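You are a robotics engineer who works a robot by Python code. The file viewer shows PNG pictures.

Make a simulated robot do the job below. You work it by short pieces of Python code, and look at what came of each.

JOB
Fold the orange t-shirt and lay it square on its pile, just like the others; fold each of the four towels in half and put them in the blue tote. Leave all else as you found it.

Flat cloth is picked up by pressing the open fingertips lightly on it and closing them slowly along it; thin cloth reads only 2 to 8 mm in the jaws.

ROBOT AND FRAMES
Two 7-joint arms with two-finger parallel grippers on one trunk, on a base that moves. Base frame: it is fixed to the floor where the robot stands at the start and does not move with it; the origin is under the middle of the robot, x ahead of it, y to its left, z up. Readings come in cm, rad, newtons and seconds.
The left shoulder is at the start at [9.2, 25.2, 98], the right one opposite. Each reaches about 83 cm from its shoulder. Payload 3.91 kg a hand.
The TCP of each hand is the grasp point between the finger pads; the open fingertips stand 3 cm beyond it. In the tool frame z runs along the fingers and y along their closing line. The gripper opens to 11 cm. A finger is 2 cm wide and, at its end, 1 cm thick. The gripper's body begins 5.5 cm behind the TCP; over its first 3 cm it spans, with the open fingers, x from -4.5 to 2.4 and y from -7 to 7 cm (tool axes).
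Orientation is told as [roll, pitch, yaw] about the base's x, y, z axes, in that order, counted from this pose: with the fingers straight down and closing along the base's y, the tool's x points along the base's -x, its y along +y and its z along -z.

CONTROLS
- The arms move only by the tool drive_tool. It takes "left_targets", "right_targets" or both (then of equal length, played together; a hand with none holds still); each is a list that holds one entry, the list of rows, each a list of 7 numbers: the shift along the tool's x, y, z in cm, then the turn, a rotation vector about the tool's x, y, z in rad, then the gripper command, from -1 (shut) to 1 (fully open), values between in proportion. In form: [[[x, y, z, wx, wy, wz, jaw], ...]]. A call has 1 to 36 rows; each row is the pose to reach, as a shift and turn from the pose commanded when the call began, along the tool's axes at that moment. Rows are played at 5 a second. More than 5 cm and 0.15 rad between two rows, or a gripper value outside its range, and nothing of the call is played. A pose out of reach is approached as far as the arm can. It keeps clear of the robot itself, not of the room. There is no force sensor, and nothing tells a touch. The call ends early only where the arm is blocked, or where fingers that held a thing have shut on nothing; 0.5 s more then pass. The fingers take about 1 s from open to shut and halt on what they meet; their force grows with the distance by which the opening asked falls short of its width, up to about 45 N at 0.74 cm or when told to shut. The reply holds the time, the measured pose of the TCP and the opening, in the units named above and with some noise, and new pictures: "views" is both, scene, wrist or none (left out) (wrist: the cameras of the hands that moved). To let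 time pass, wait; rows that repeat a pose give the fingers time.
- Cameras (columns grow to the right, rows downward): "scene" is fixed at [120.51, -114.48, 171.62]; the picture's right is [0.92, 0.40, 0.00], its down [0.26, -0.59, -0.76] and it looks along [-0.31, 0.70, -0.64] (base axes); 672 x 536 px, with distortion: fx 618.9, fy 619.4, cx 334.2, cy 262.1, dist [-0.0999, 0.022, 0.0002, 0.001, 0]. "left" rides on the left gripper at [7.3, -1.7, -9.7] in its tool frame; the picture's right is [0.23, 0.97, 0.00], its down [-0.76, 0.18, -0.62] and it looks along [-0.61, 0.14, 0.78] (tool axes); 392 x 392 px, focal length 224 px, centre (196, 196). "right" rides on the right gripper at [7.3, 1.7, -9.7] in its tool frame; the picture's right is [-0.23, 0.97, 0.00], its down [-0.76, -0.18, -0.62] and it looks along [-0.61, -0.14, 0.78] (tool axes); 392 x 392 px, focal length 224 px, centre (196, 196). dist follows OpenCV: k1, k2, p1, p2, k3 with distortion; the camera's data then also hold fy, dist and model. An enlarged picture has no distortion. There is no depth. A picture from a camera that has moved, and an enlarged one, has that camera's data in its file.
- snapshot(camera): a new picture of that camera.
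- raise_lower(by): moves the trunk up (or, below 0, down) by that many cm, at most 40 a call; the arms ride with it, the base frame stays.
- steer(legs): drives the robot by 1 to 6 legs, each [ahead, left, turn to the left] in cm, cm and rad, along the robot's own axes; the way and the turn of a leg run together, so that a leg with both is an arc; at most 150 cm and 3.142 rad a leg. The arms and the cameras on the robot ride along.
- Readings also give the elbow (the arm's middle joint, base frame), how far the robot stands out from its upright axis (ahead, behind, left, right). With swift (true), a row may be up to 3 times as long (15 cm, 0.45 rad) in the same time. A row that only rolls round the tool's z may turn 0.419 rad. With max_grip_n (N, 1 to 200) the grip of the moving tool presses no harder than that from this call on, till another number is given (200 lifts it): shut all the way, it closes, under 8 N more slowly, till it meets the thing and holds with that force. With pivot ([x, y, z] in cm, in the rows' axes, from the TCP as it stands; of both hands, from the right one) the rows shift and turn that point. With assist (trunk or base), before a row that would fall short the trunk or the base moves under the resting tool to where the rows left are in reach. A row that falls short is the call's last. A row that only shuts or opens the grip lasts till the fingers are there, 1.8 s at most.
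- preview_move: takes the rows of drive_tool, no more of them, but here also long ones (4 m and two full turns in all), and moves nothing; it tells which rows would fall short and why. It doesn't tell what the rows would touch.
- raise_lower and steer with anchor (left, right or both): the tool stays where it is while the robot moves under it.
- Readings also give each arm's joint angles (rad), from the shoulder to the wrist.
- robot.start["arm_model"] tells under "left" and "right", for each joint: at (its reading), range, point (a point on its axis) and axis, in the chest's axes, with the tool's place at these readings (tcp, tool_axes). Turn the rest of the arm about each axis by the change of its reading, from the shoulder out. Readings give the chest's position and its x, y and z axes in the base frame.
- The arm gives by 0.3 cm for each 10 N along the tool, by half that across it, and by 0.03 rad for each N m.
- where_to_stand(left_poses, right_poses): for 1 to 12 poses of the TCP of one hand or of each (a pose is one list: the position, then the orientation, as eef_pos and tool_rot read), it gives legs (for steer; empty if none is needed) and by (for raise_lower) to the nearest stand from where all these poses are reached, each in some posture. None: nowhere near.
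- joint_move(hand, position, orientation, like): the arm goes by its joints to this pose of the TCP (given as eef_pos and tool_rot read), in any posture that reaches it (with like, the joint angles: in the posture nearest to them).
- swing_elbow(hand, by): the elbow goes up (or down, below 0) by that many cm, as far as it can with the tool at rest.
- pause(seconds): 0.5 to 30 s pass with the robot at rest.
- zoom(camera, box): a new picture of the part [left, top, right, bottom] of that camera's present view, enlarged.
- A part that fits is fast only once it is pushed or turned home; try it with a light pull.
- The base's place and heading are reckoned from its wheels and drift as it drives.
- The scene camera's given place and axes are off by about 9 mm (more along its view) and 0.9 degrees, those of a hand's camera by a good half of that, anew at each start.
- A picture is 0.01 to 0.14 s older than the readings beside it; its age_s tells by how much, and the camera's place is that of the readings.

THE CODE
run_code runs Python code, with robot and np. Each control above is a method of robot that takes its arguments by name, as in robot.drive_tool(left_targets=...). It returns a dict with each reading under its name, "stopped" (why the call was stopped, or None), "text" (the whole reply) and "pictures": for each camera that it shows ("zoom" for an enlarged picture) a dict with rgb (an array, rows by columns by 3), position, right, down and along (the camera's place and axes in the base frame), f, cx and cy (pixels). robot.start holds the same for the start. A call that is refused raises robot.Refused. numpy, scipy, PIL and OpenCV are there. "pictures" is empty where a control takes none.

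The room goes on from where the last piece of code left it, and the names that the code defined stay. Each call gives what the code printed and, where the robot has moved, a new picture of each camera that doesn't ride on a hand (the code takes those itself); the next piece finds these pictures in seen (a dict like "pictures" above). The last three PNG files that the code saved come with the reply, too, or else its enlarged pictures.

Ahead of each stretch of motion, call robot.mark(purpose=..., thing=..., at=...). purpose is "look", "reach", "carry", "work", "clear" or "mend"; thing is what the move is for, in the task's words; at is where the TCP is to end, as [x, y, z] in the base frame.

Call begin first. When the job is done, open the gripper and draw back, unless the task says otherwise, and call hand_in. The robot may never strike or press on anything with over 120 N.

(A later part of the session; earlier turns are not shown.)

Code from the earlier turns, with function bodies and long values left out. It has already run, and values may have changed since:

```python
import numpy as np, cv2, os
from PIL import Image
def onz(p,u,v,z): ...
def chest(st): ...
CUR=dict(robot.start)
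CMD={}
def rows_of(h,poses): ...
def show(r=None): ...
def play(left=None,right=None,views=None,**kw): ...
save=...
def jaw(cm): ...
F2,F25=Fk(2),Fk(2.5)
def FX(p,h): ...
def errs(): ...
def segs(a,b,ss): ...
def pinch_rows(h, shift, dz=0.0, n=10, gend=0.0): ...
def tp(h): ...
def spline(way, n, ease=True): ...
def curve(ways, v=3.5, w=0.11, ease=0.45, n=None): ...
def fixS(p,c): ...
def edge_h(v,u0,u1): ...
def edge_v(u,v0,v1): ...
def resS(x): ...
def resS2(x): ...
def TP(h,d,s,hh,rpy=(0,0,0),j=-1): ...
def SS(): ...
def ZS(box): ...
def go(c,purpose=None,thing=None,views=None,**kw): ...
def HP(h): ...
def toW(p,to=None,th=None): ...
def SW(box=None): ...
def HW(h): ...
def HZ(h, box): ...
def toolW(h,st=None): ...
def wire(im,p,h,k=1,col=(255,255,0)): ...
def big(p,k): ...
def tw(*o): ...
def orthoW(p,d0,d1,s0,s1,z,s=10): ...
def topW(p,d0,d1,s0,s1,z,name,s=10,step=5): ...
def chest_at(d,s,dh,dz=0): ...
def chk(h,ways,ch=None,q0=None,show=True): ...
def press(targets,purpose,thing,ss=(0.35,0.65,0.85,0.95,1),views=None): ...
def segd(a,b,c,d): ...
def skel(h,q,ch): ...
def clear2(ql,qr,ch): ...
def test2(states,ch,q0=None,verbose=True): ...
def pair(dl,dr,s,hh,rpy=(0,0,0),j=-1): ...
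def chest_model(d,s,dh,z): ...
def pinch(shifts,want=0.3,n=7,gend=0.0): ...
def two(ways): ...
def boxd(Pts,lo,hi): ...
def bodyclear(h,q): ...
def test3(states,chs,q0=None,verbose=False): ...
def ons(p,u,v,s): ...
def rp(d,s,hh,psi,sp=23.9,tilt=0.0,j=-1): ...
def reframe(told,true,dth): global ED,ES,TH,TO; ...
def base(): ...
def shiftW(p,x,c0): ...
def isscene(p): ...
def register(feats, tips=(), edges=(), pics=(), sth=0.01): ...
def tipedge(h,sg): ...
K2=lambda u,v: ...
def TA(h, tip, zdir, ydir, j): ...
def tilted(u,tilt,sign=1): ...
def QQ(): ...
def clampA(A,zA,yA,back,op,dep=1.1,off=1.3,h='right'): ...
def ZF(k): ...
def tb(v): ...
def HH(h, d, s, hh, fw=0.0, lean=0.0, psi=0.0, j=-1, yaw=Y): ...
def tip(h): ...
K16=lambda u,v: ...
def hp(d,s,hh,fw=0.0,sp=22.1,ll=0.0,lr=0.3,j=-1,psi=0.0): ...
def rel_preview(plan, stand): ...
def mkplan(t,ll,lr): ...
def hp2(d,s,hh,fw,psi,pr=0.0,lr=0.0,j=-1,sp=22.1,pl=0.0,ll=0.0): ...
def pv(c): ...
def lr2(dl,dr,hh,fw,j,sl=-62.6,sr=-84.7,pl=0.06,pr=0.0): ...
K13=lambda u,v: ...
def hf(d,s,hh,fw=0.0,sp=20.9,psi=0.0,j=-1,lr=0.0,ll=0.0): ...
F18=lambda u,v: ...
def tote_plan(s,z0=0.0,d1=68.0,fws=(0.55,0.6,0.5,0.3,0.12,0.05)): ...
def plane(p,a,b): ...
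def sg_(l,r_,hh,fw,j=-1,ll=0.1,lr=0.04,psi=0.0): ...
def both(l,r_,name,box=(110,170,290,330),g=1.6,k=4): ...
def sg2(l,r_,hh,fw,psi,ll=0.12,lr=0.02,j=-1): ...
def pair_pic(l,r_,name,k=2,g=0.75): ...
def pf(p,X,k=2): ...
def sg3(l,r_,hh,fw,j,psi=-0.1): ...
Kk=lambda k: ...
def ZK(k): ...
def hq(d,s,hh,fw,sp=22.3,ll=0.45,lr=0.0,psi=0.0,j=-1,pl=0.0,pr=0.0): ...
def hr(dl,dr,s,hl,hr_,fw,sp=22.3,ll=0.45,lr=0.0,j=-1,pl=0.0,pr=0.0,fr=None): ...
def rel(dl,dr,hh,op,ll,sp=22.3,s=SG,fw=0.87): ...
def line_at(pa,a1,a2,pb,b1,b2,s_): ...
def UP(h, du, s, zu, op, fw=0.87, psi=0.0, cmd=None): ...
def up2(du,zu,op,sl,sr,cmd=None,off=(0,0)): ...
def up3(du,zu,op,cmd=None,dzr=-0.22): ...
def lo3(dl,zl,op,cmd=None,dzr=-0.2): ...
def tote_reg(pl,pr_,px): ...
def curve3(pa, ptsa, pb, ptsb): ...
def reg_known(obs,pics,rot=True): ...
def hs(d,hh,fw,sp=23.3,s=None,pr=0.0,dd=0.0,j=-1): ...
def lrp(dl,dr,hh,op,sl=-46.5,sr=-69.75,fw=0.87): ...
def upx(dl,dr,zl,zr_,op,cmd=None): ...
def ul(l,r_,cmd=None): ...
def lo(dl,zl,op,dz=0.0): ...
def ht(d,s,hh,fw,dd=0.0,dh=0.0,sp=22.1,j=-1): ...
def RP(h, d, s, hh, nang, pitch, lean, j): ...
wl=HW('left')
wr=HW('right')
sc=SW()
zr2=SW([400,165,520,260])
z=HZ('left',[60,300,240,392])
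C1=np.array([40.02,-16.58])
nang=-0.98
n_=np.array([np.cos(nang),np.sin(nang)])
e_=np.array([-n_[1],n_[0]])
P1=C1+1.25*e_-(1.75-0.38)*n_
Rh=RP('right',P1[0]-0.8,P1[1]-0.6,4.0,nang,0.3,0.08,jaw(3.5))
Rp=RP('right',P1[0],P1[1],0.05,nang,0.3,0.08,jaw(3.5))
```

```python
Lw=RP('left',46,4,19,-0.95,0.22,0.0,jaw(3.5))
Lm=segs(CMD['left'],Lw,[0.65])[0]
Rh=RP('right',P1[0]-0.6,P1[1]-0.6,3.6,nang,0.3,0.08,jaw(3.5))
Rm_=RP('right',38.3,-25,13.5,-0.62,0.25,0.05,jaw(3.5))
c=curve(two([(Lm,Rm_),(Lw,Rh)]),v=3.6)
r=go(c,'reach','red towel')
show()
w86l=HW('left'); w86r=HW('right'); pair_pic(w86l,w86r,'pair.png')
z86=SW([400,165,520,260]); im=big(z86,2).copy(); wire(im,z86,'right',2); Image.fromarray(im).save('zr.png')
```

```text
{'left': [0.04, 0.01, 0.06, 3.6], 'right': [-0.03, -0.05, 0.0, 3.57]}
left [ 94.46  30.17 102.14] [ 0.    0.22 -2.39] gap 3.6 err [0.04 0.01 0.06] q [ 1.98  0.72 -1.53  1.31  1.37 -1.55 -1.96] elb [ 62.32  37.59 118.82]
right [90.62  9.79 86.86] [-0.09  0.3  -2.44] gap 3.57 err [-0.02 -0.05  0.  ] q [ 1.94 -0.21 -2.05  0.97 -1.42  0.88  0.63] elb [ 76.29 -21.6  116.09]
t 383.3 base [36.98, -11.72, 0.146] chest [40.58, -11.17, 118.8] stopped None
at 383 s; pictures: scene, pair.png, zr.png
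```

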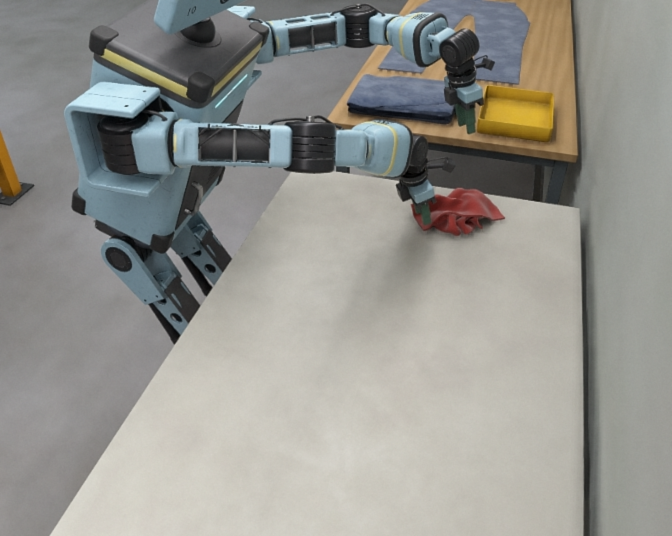

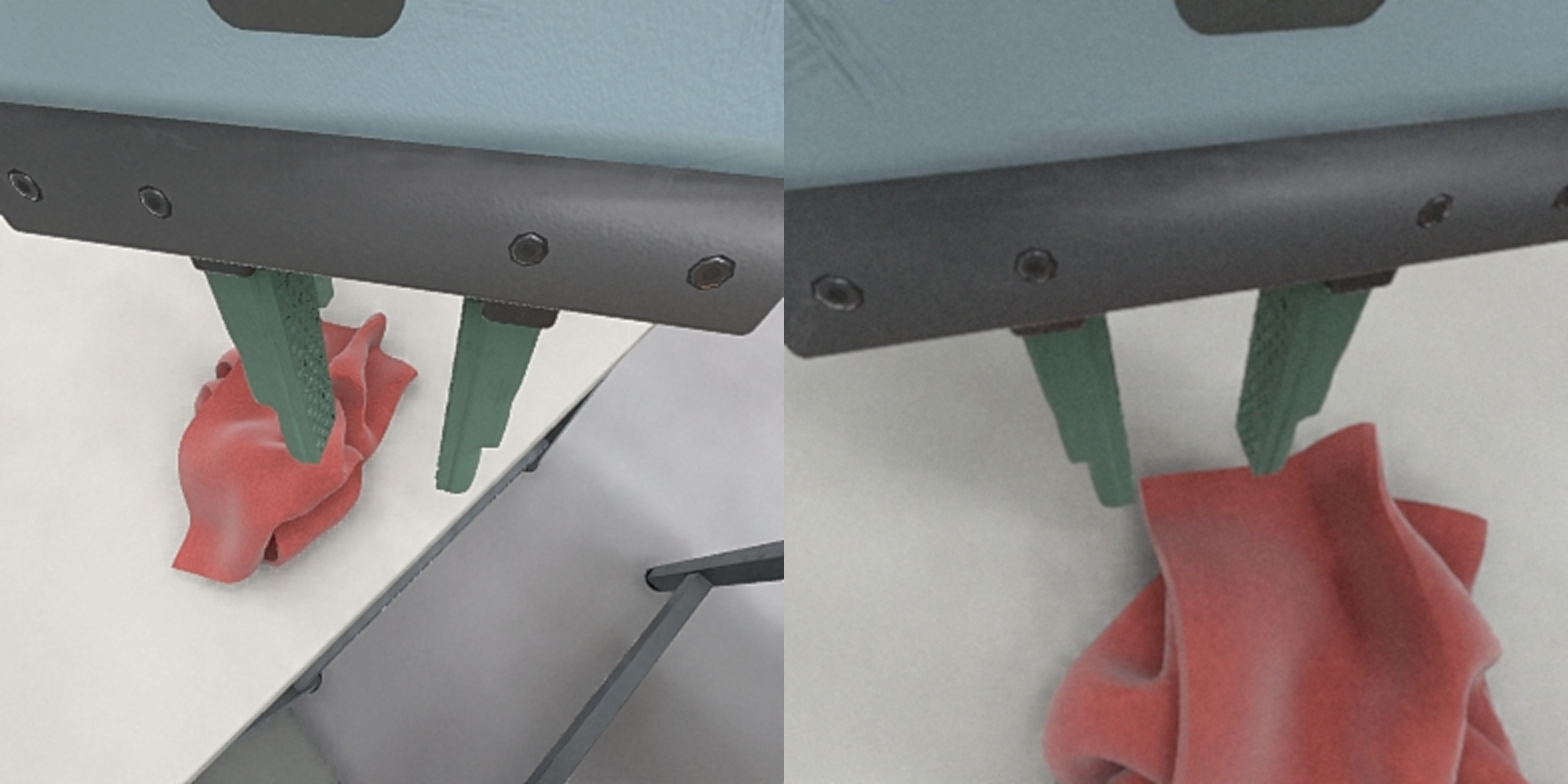

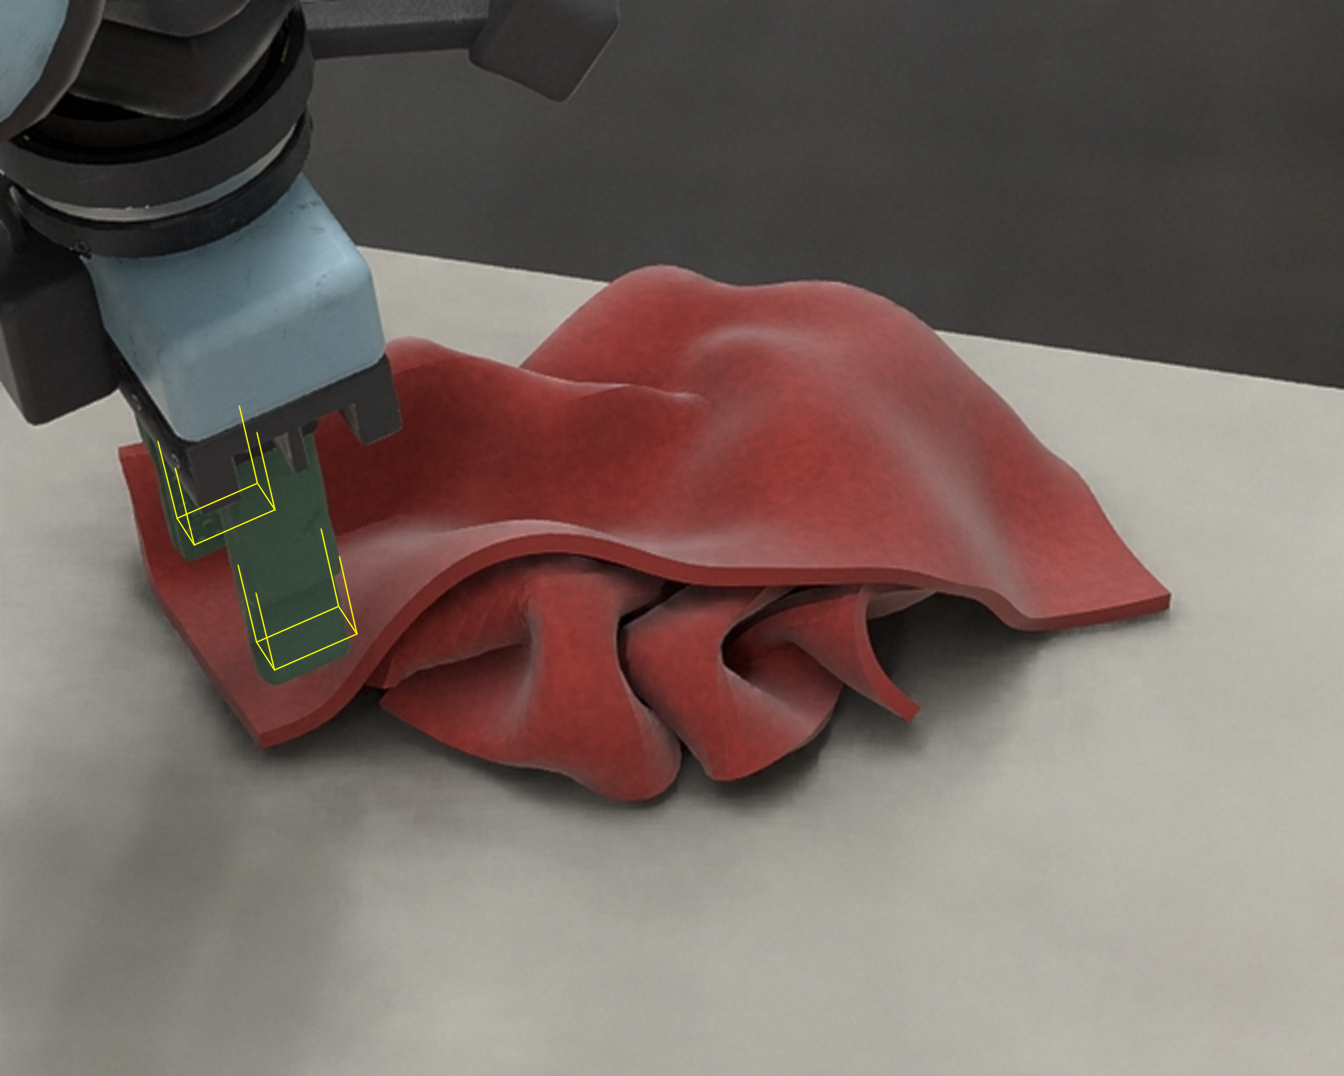

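```python
z=HZ('right',[140,200,300,360]); z86r=z; save(z,'zh.png',3)
for nm,uv in dict(C1=(1141,479),long=(1250,468),long2=(1285,460),low=(1163,573),edge=(1150,525)).items():
    print(nm,[onz(w86r,*F2(uv[0]-784,uv[1]),zz).round(2).tolist() for zz in (80.4,80.8,81.2)])
K2=Kk(2)
print(tw((w86r,*F2(1141-784,479)),(z86,*K2(260,735))))
print(tw((w86r,*F2(1141-784,479)),(wl,*F2(423,695))))
print(tw((w86l,*F2(172,567)),(z86,*K2(1170,594))))
print(tip('right'))
topW(w86r,34,48,-21,-5,80.8,'top.png',s=50,step=1)
```

```text
C1 [[39.87, -16.52, 80.4], [39.96, -16.51, 80.8], [40.04, -16.51, 81.2]]
long [[37.74, -12.66, 80.4], [37.88, -12.75, 80.8], [38.02, -12.83, 81.2]]
long2 [[36.84, -11.39, 80.4], [37.0, -11.51, 80.8], [37.15, -11.62, 81.2]]
low [[42.66, -14.48, 80.4], [42.68, -14.52, 80.8], [42.71, -14.57, 81.2]]
edge [[41.31, -15.54, 80.4], [41.36, -15.56, 80.8], [41.42, -15.58, 81.2]]
(array([ 39.95, -16.52,  80.46]), array([0.07, 0.07]))
(array([ 39.97, -16.53,  80.9 ]), array([0.02, 0.02]))
(array([59.13, -5.14, 80.3 ]), array([0.23, 0.23]))
[ 39.7  -15.35  84.  ]
at 383 s; pictures: zh.png, top.png
```

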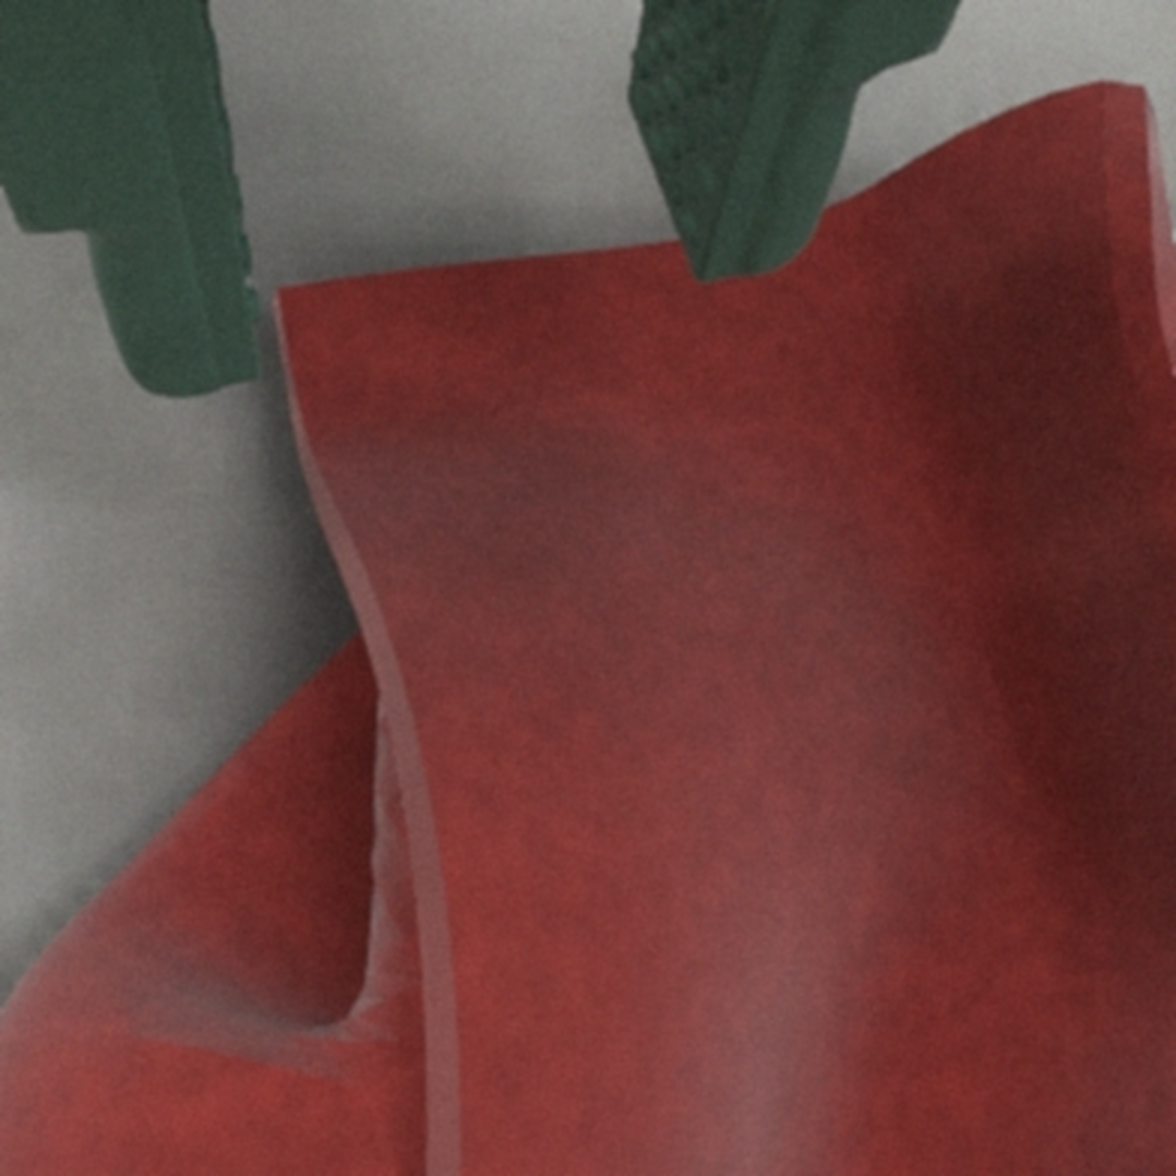

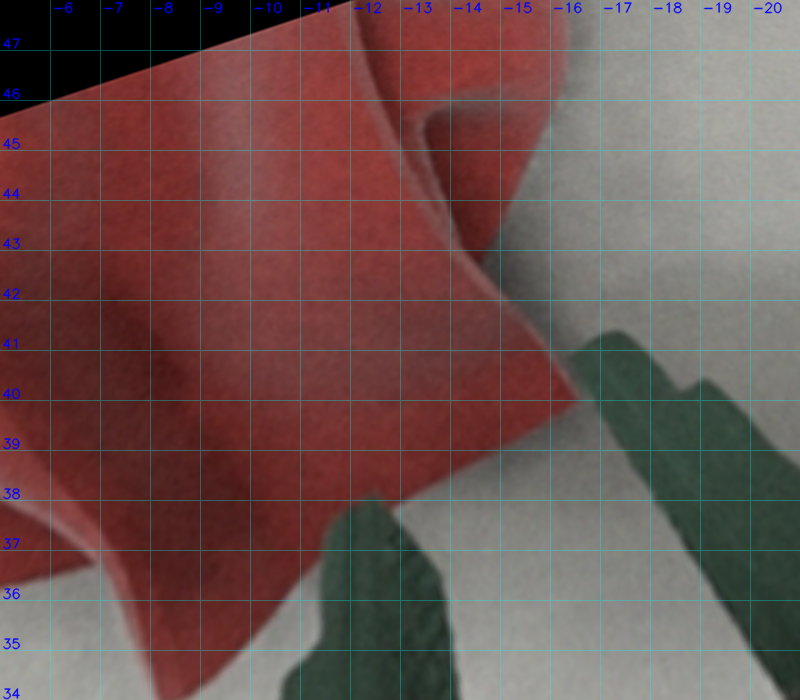

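```python
C1=np.array([39.96,-16.51]); nang=-1.0
n_=np.array([np.cos(nang),np.sin(nang)]); e_=np.array([-n_[1],n_[0]])
P1=C1+1.45*e_-(1.78-0.42)*n_; print(P1)
for pt in (0.3,0.22,0.15,0.08):
    Rp=RP('right',P1[0],P1[1],0.05,nang,pt,0.08,jaw(3.5))
    print(pt,test3([(CMD['left'],CMD['right']),(CMD['left'],Rp)],chest(CUR),QQ(),False))
    print(robot.preview_move(right_targets=[rows_of('right',segs(CMD['right'],Rp,[0.5,1]))])['text'][:200])
```

```text
[ 40.45 -14.58]
0.3 (np.float64(2.5045628460765662e-05), np.float64(10.635001736330317), np.float64(13.481106819352679), np.float64(0.14517379351620135), {'left': array([ 1.98,  0.72, -1.53,  1.31,  1.37, -1.55, -1.96]), 'right': array([ 1.77, -0.25, -1.92,  0.79, -1.59,  0.94,  0.57])})
every row is in reach
0.22 (np.float64(0.00010775435568732169), np.float64(10.635001736330317), np.float64(12.706219832788776), np.float64(0.06633402570745223), {'left': array([ 1.98,  0.72, -1.53,  1.31,  1.37, -1.55, -1.96]), 'right': array([ 1.75, -0.33, -1.88,  0.61, -1.51,  1.04,  0.42])})
every row is in reach
0.15 (np.float64(0.6709432299396718), np.float64(10.327545217707208), np.float64(12.182936931380208), np.float64(0.01857000000000003), {'left': array([ 1.98,  0.72, -1.53,  1.31,  1.37, -1.55, -1.96]), 'right': array([ 1.65, -0.38, -1.57,  0.47, -1.78,  1.19,  0.32])})
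right hand would fall short: row 2 (row 2: the arm would meet the robot's body; short by 1.6 cm and 0.07 rad; the last pose is in reach with the trunk moved by -15.0 cm; with assist the robot looks fo
0.08 (np.float64(2.270401090450366), np.float64(10.405768403076454), np.float64(12.13545553091723), np.float64(0.0018614754497975339), {'left': array([ 1.98,  0.72, -1.53,  1.31,  1.37, -1.55, -1.96]), 'right': array([ 1.68, -0.38, -1.65,  0.45, -1.67,  1.2 ,  0.31])})
right hand would fall short: row 2 (row 2: the arm would meet the robot's body; short by 2.2 cm and 0.122 rad; no clear posture reaches the last pose from here; it does with the base 10.0 cm ahead and
at 383 s; pictures: scene
```

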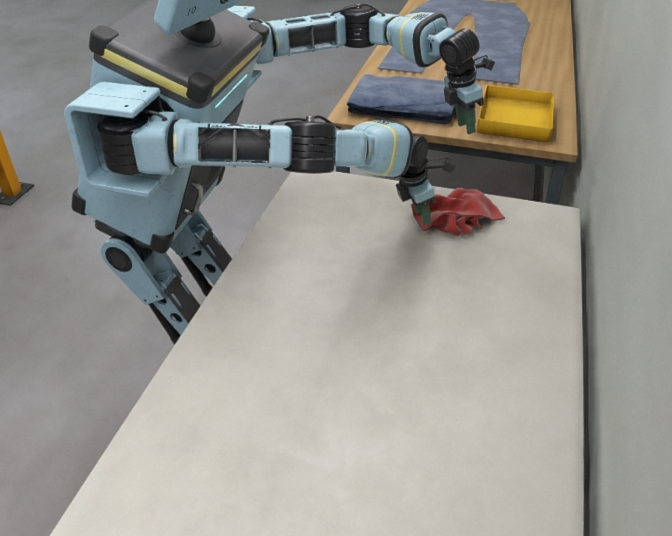

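```python
Rp=RP('right',P1[0],P1[1],0.2,nang,0.27,0.08,jaw(3.5))
Rq=RP('right',P1[0]+0.1*n_[0],P1[1]+0.1*n_[1],1.6,nang,0.28,0.08,jaw(3.5))
c={'right':segs(CMD['right'],Rq,[0.5,1])+segs(Rq,Rp,[0.45,0.75,0.92,1])}
r=go(c,'reach','red towel')
z=HZ('right',[140,170,290,320]); save(z,'zh.png',3)
z87=SW([400,185,470,240]); im=big(z87,2).copy(); wire(im,z87,'right',2); Image.fromarray(im).save('zr.png')
```

```text
{'left': [0.02, 0.01, 0.09, 3.6], 'right': [0.06, 0.05, 0.24, 3.54]}
at 385 s; pictures: scene, zh.png, zr.png
```

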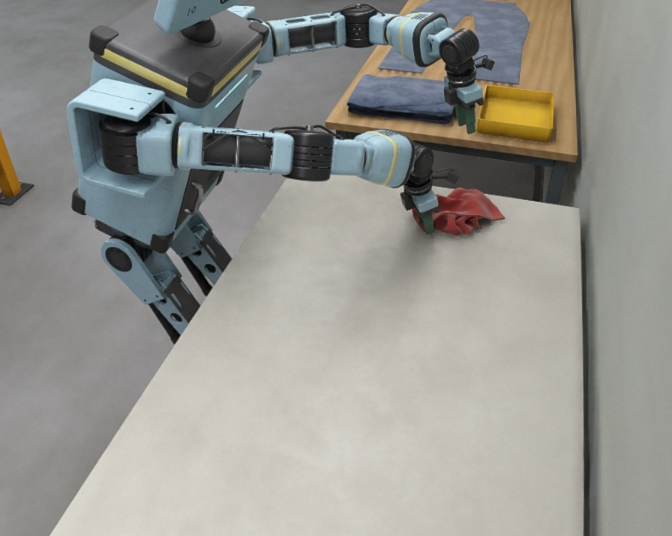

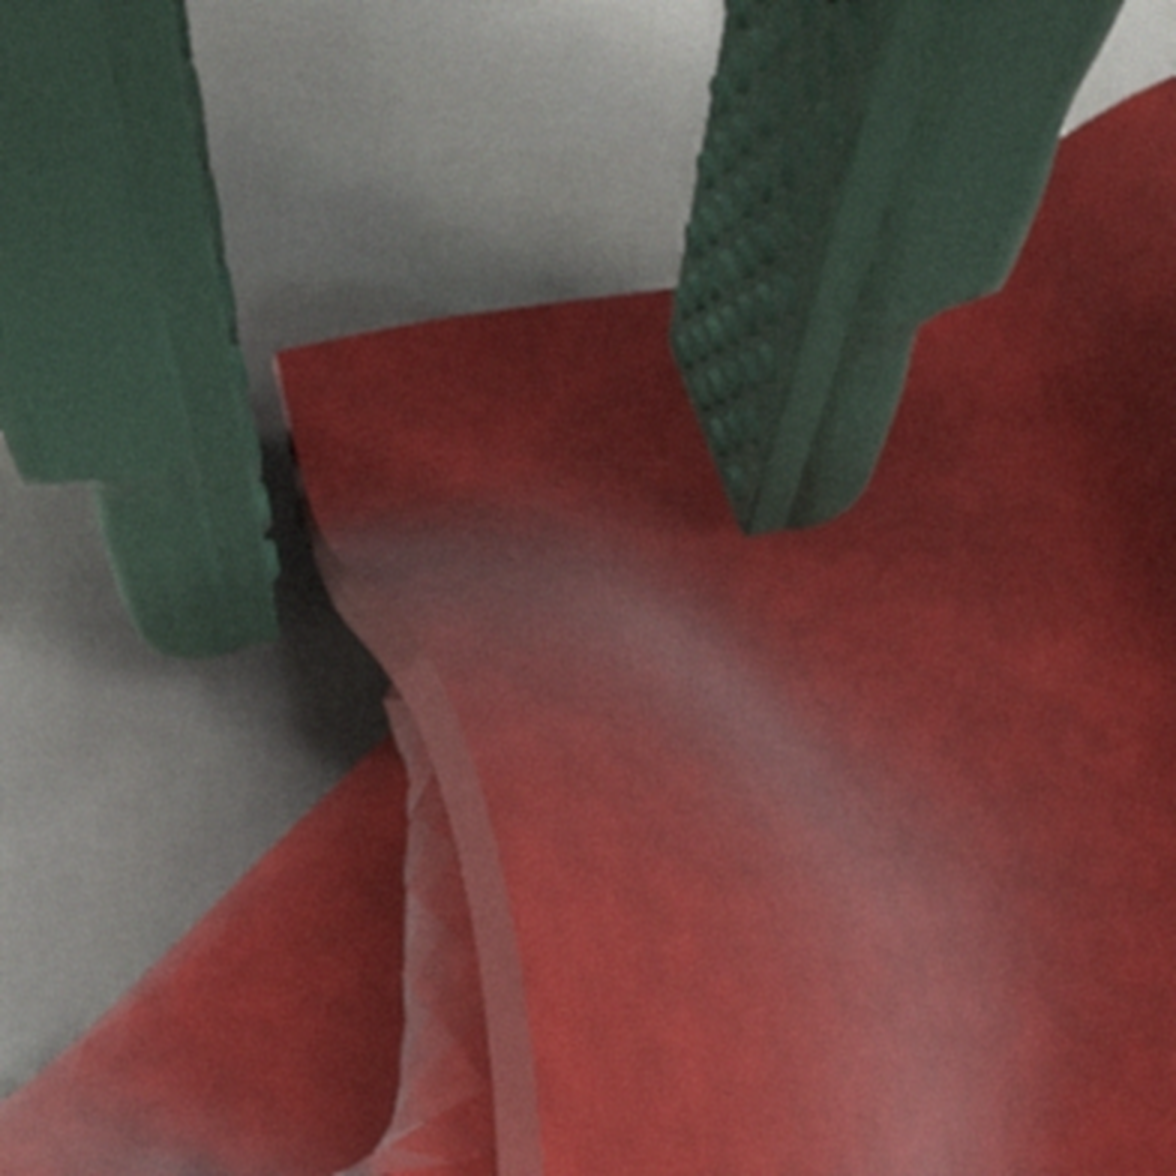

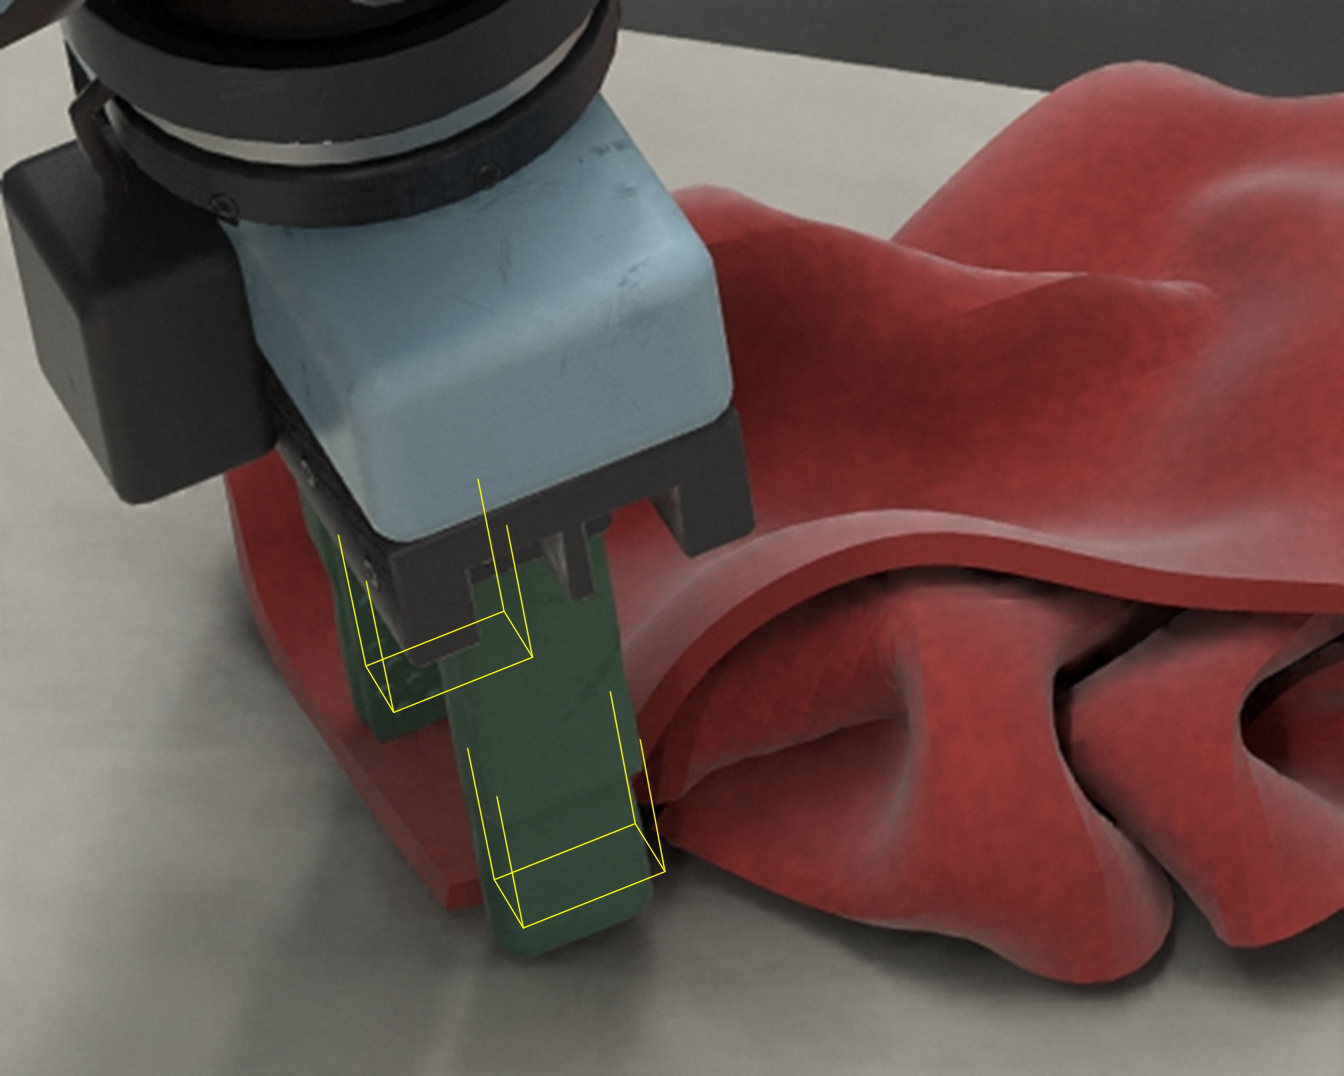

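```python
robot.mark(purpose='reach',thing='red towel',at=list(map(float,CMD['right'][0])))
r=play(right=pinch_rows('right',tb(np.r_[-1.5*n_,0]),-0.04,7)); print(errs())
z=HZ('right',[140,170,290,320]); save(z,'zh.png',3)
z87=SW([400,185,470,240]); im=big(z87,2).copy(); Image.fromarray(im).save('zr.png')
```

```text
{'left': [-0.04, 0.01, 0.05, 3.6], 'right': [0.08, -0.04, 0.32, 0.54]}
at 386 s; pictures: scene, zh.png, zr.png
```

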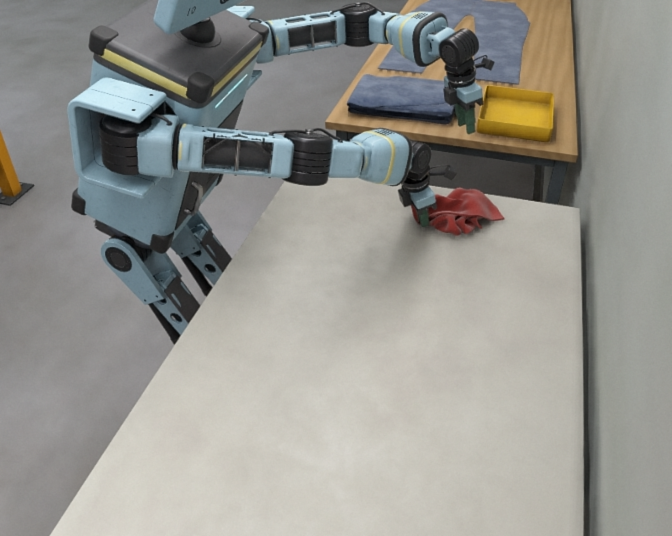

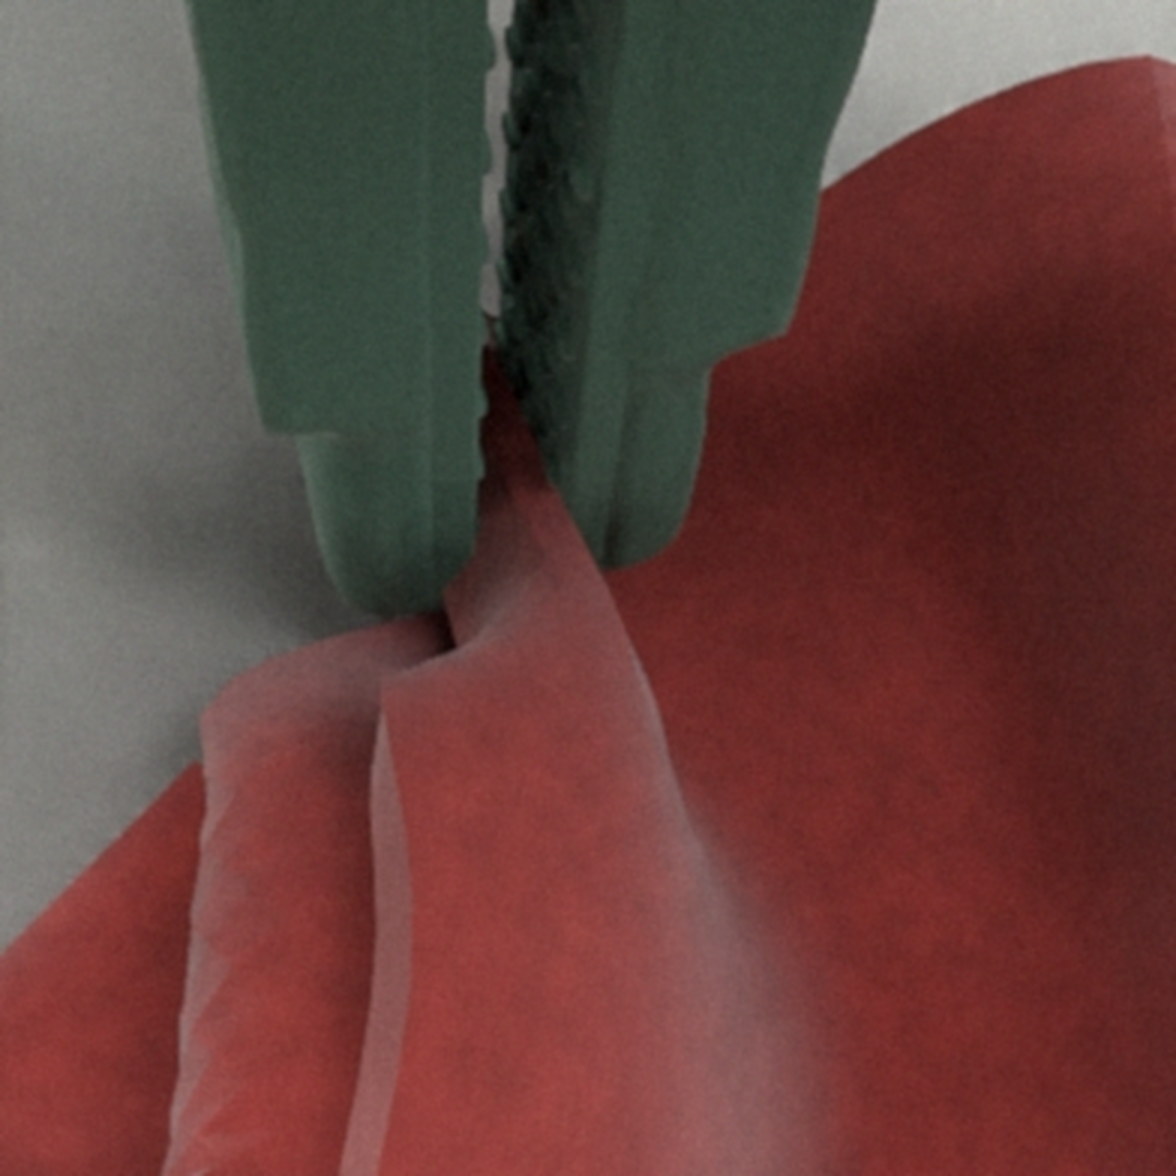

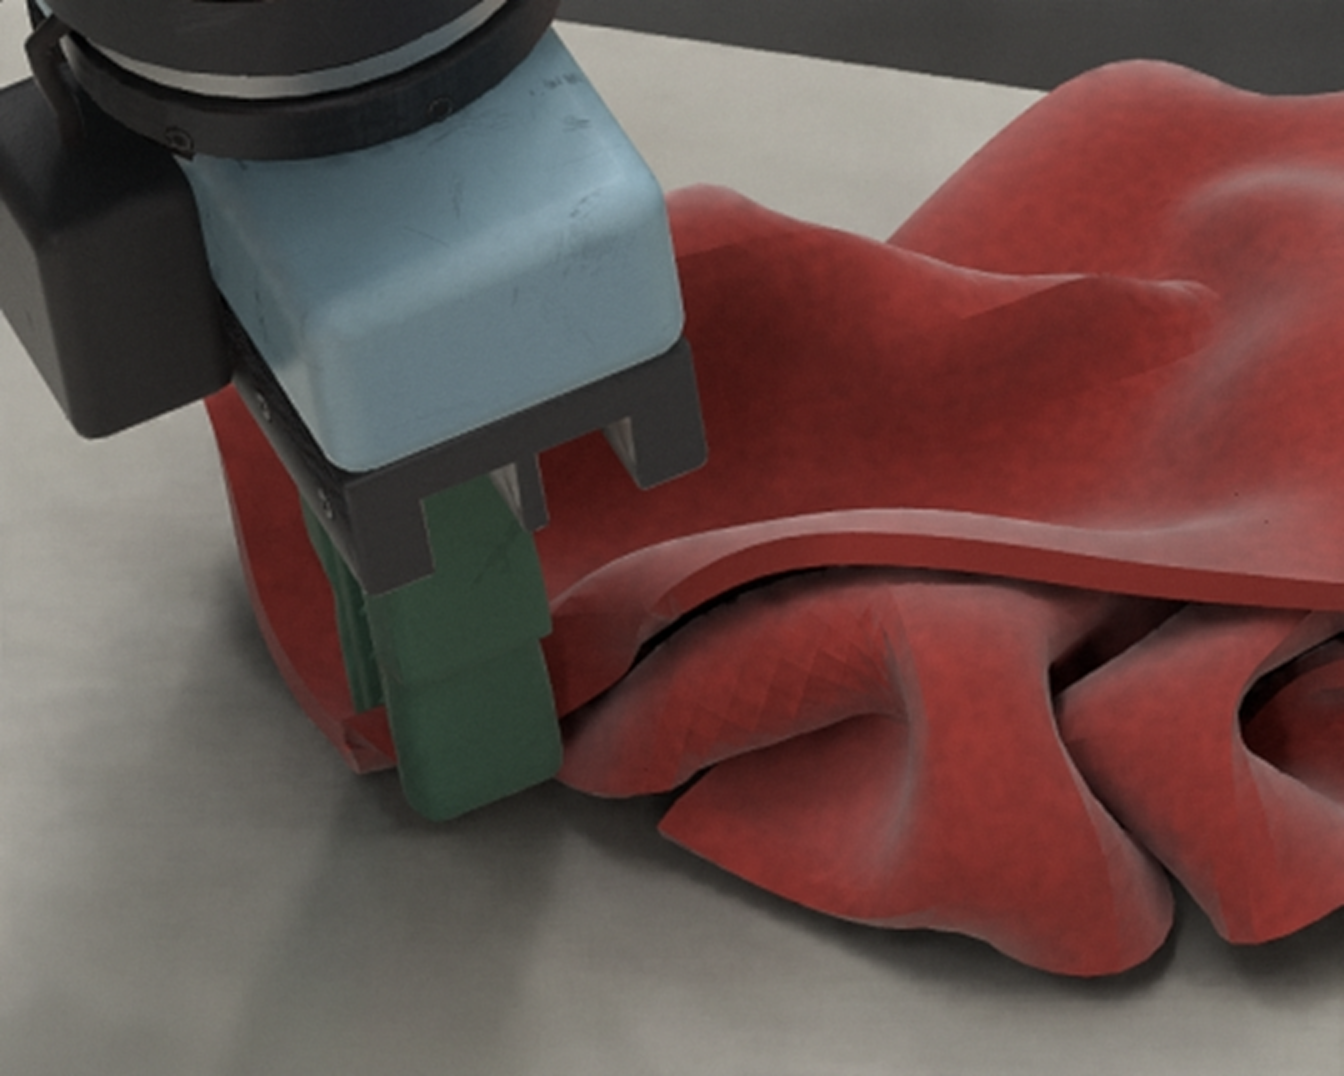

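```python
g0=tip('right'); print(g0)
R1=RP('right',g0[0]-1.3,g0[1]-1.5,0.85,-0.99,0.27,0.06,-1)
R2=RP('right',33,-22.0,0.9,-0.9,0.2,0.03,-1)
R3=RP('right',26,-31.6,0.9,-0.8,0.15,0.0,-1)
L3=RP('left',43.5,-17.5,9.5,-0.85,0.15,0.05,jaw(3.5))
L1=segs(CMD['left'],L3,[0.04])[0]; L2=segs(CMD['left'],L3,[0.45])[0]
print(test3([(CMD['left'],CMD['right']),(L1,R1),(L2,R2),(L3,R3)],chest(CUR),QQ(),True)[:4])
c=curve(two([(L1,R1),(L2,R2),(L3,R3)]),v=2.2,ease=0.6); print(len(c['right']))
r=go(c,'work','red towel')
w88l=HW('left'); w88r=HW('right'); pair_pic(w88l,w88r,'pair.png')
z88=SW([340,185,480,300]); im=big(z88,2).copy(); wire(im,z88,'right',2); wire(im,z88,'left',2); Image.fromarray(im).save('zr.png')
```

```text
[ 39.63 -13.32  80.56]
0 err 0.00 clear 11.4 body 13.2 [ 2.    0.72 -1.56  1.31  1.39 -1.53 -1.95] [ 1.72 -0.3  -1.81  0.72 -1.66  1.02  0.53]
1 err 0.00 clear 11.2 body 14.0 [ 2.    0.71 -1.57  1.32  1.39 -1.53 -1.93] [ 1.76 -0.21 -1.82  0.92 -1.72  1.04  0.65]
2 err 0.00 clear 9.0 body 15.2 [ 1.94  0.56 -1.59  1.34  1.37 -1.54 -1.71] [ 1.83  0.04 -1.87  1.38 -1.77  1.08  0.78]
3 err 0.00 clear 8.0 body 17.1 [ 1.86  0.28 -1.61  1.2   1.36 -1.53 -1.51] [ 1.89  0.31 -1.96  1.84 -1.88  1.1   0.88]
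(np.float64(4.788016304567259e-05), np.float64(8.014207587268196), np.float64(13.18029336032751), np.float64(0.10000411826157685))
12
{'left': [-0.0, -0.02, -0.01, 3.6], 'right': [-0.04, -0.02, 0.06, 0.54]}
at 389 s; pictures: scene, pair.png, zr.png
```

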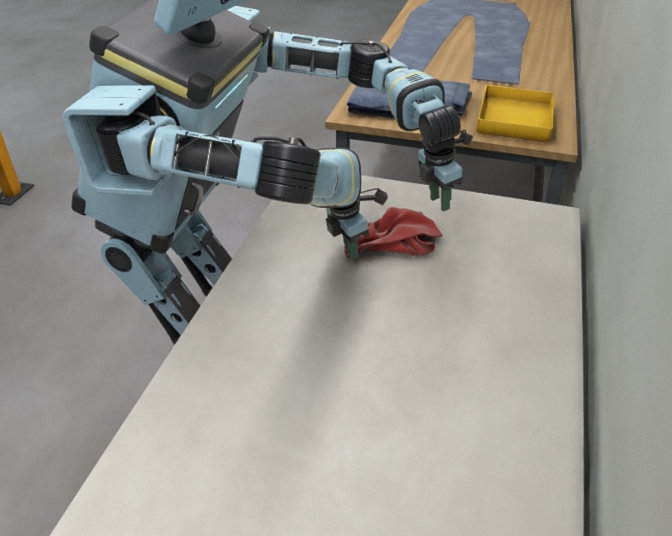

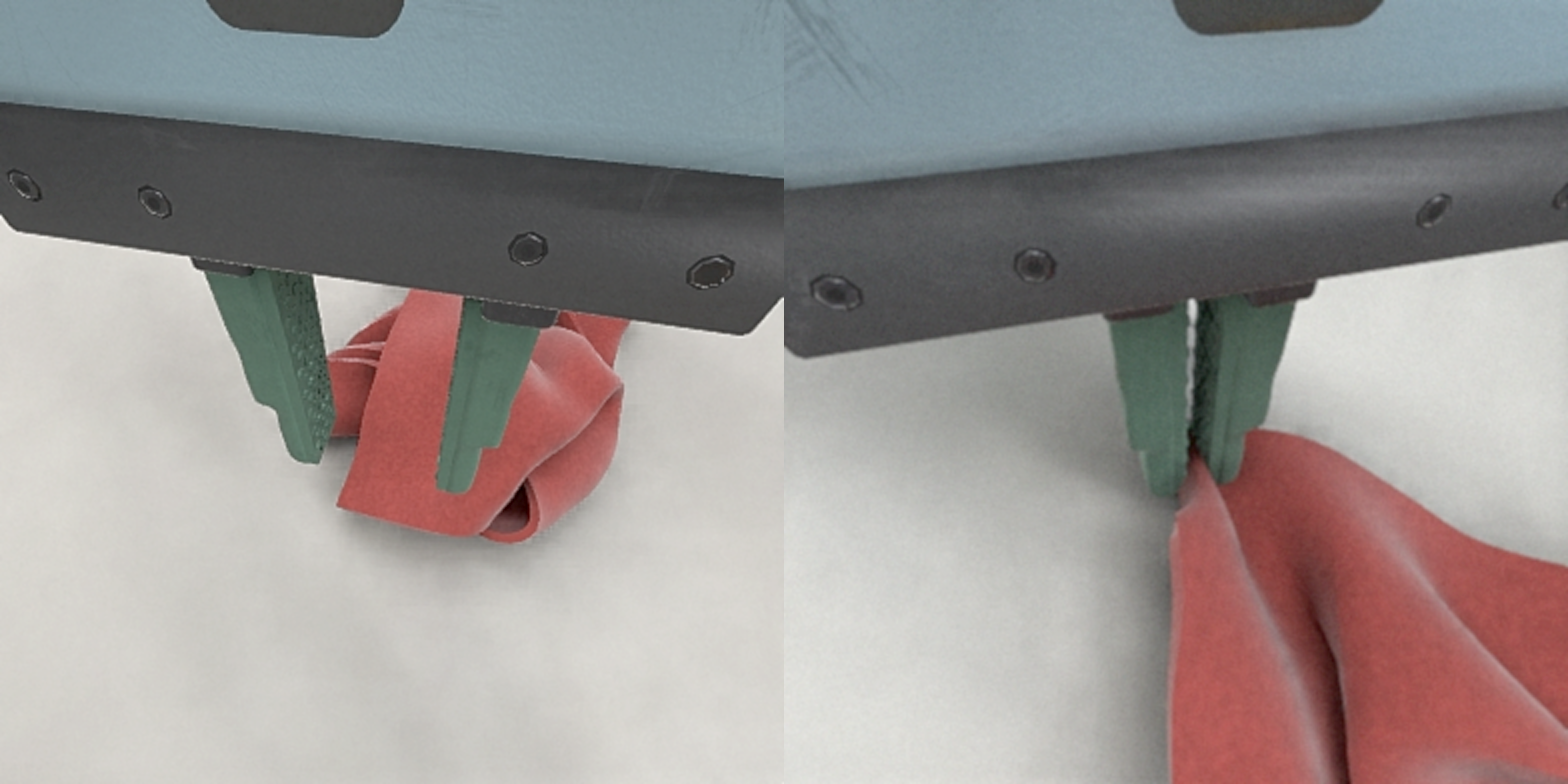

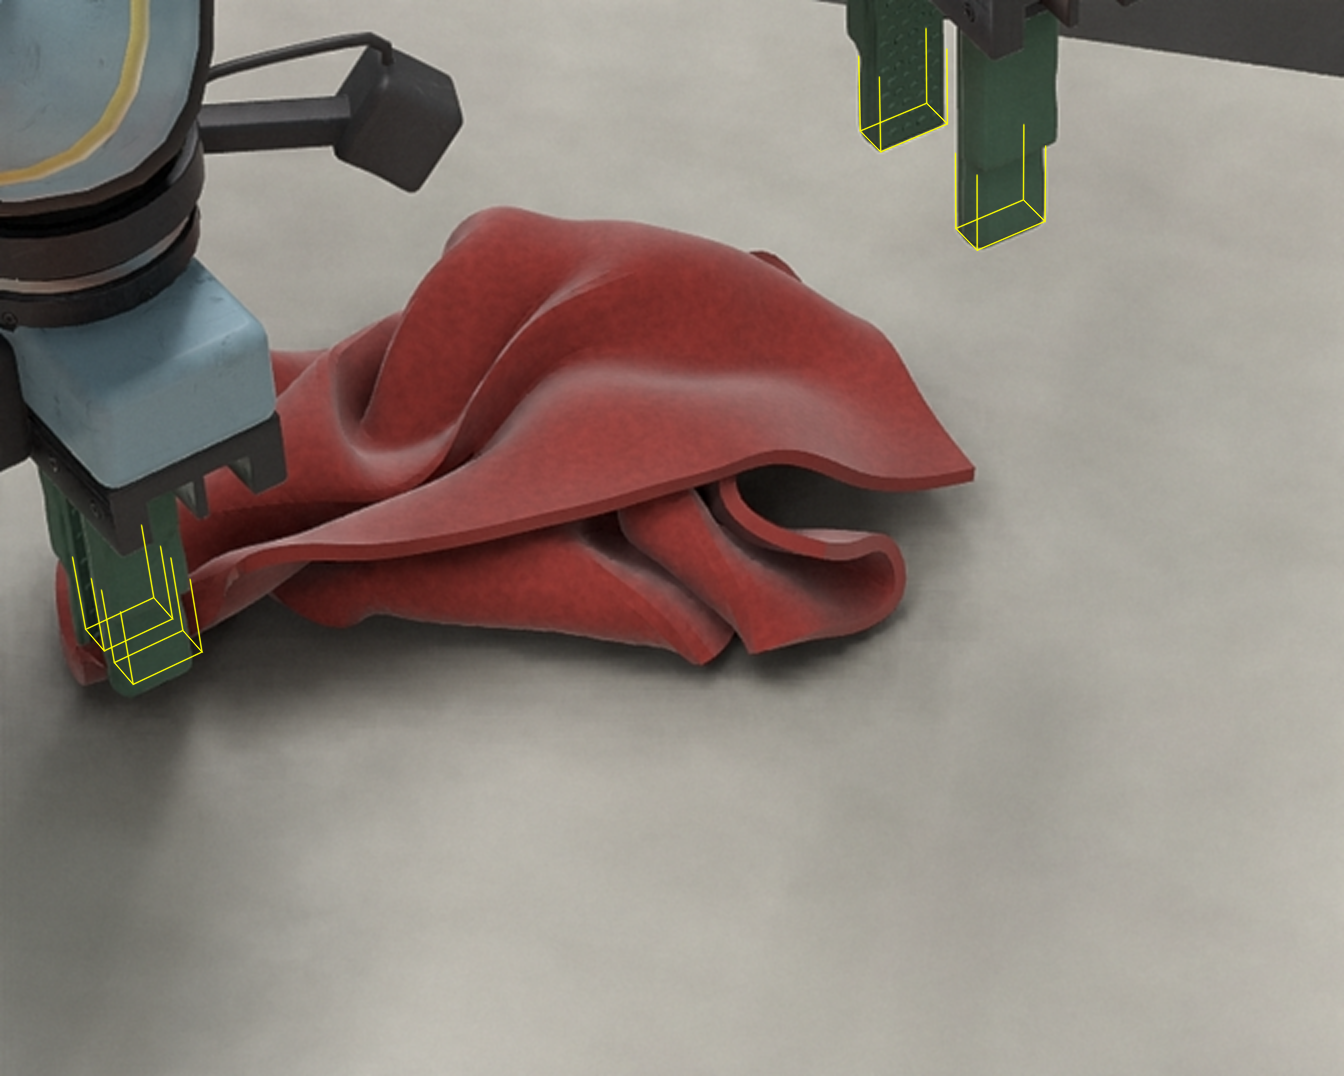

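```python
zl=HZ('left',[140,170,300,310]); save(zl,'zh.png',3)
print(tw((w88l,*F2(337,505)),(z88,*K2(974,468))))
for nm,uv in dict(C2=(337,505),sh=(350,465),sh2=(358,435),lg=(400,522),lg2=(465,535),low=(333,435),low2=(358,434)).items():
    print(nm,[onz(w88l,*F2(*uv),zz).round(2).tolist() for zz in (80.5,81,82)])
topW(w88l,36,52,-27,-9,80.6,'top.png',s=45,step=1)
topW(z88,36,52,-27,-9,80.6,'top2.png',s=45,step=1)
```

```text
(array([ 45.03, -18.97,  81.7 ]), array([0.06, 0.06]))
C2 [[44.88, -19.3, 80.5], [44.92, -19.16, 81.0], [44.99, -18.88, 82.0]]
sh [[43.2, -20.68, 80.5], [43.27, -20.51, 81.0], [43.42, -20.17, 82.0]]
sh2 [[41.9, -21.86, 80.5], [42.0, -21.67, 81.0], [42.21, -21.27, 82.0]]
lg [[42.82, -16.78, 80.5], [42.9, -16.7, 81.0], [43.06, -16.53, 82.0]]
lg2 [[40.61, -14.42, 80.5], [40.74, -14.39, 81.0], [41.0, -14.33, 82.0]]
low [[43.0, -22.65, 80.5], [43.08, -22.44, 81.0], [43.24, -22.01, 82.0]]
low2 [[41.87, -21.91, 80.5], [41.97, -21.71, 81.0], [42.18, -21.32, 82.0]]
at 389 s; pictures: zh.png, top.png, top2.png
```

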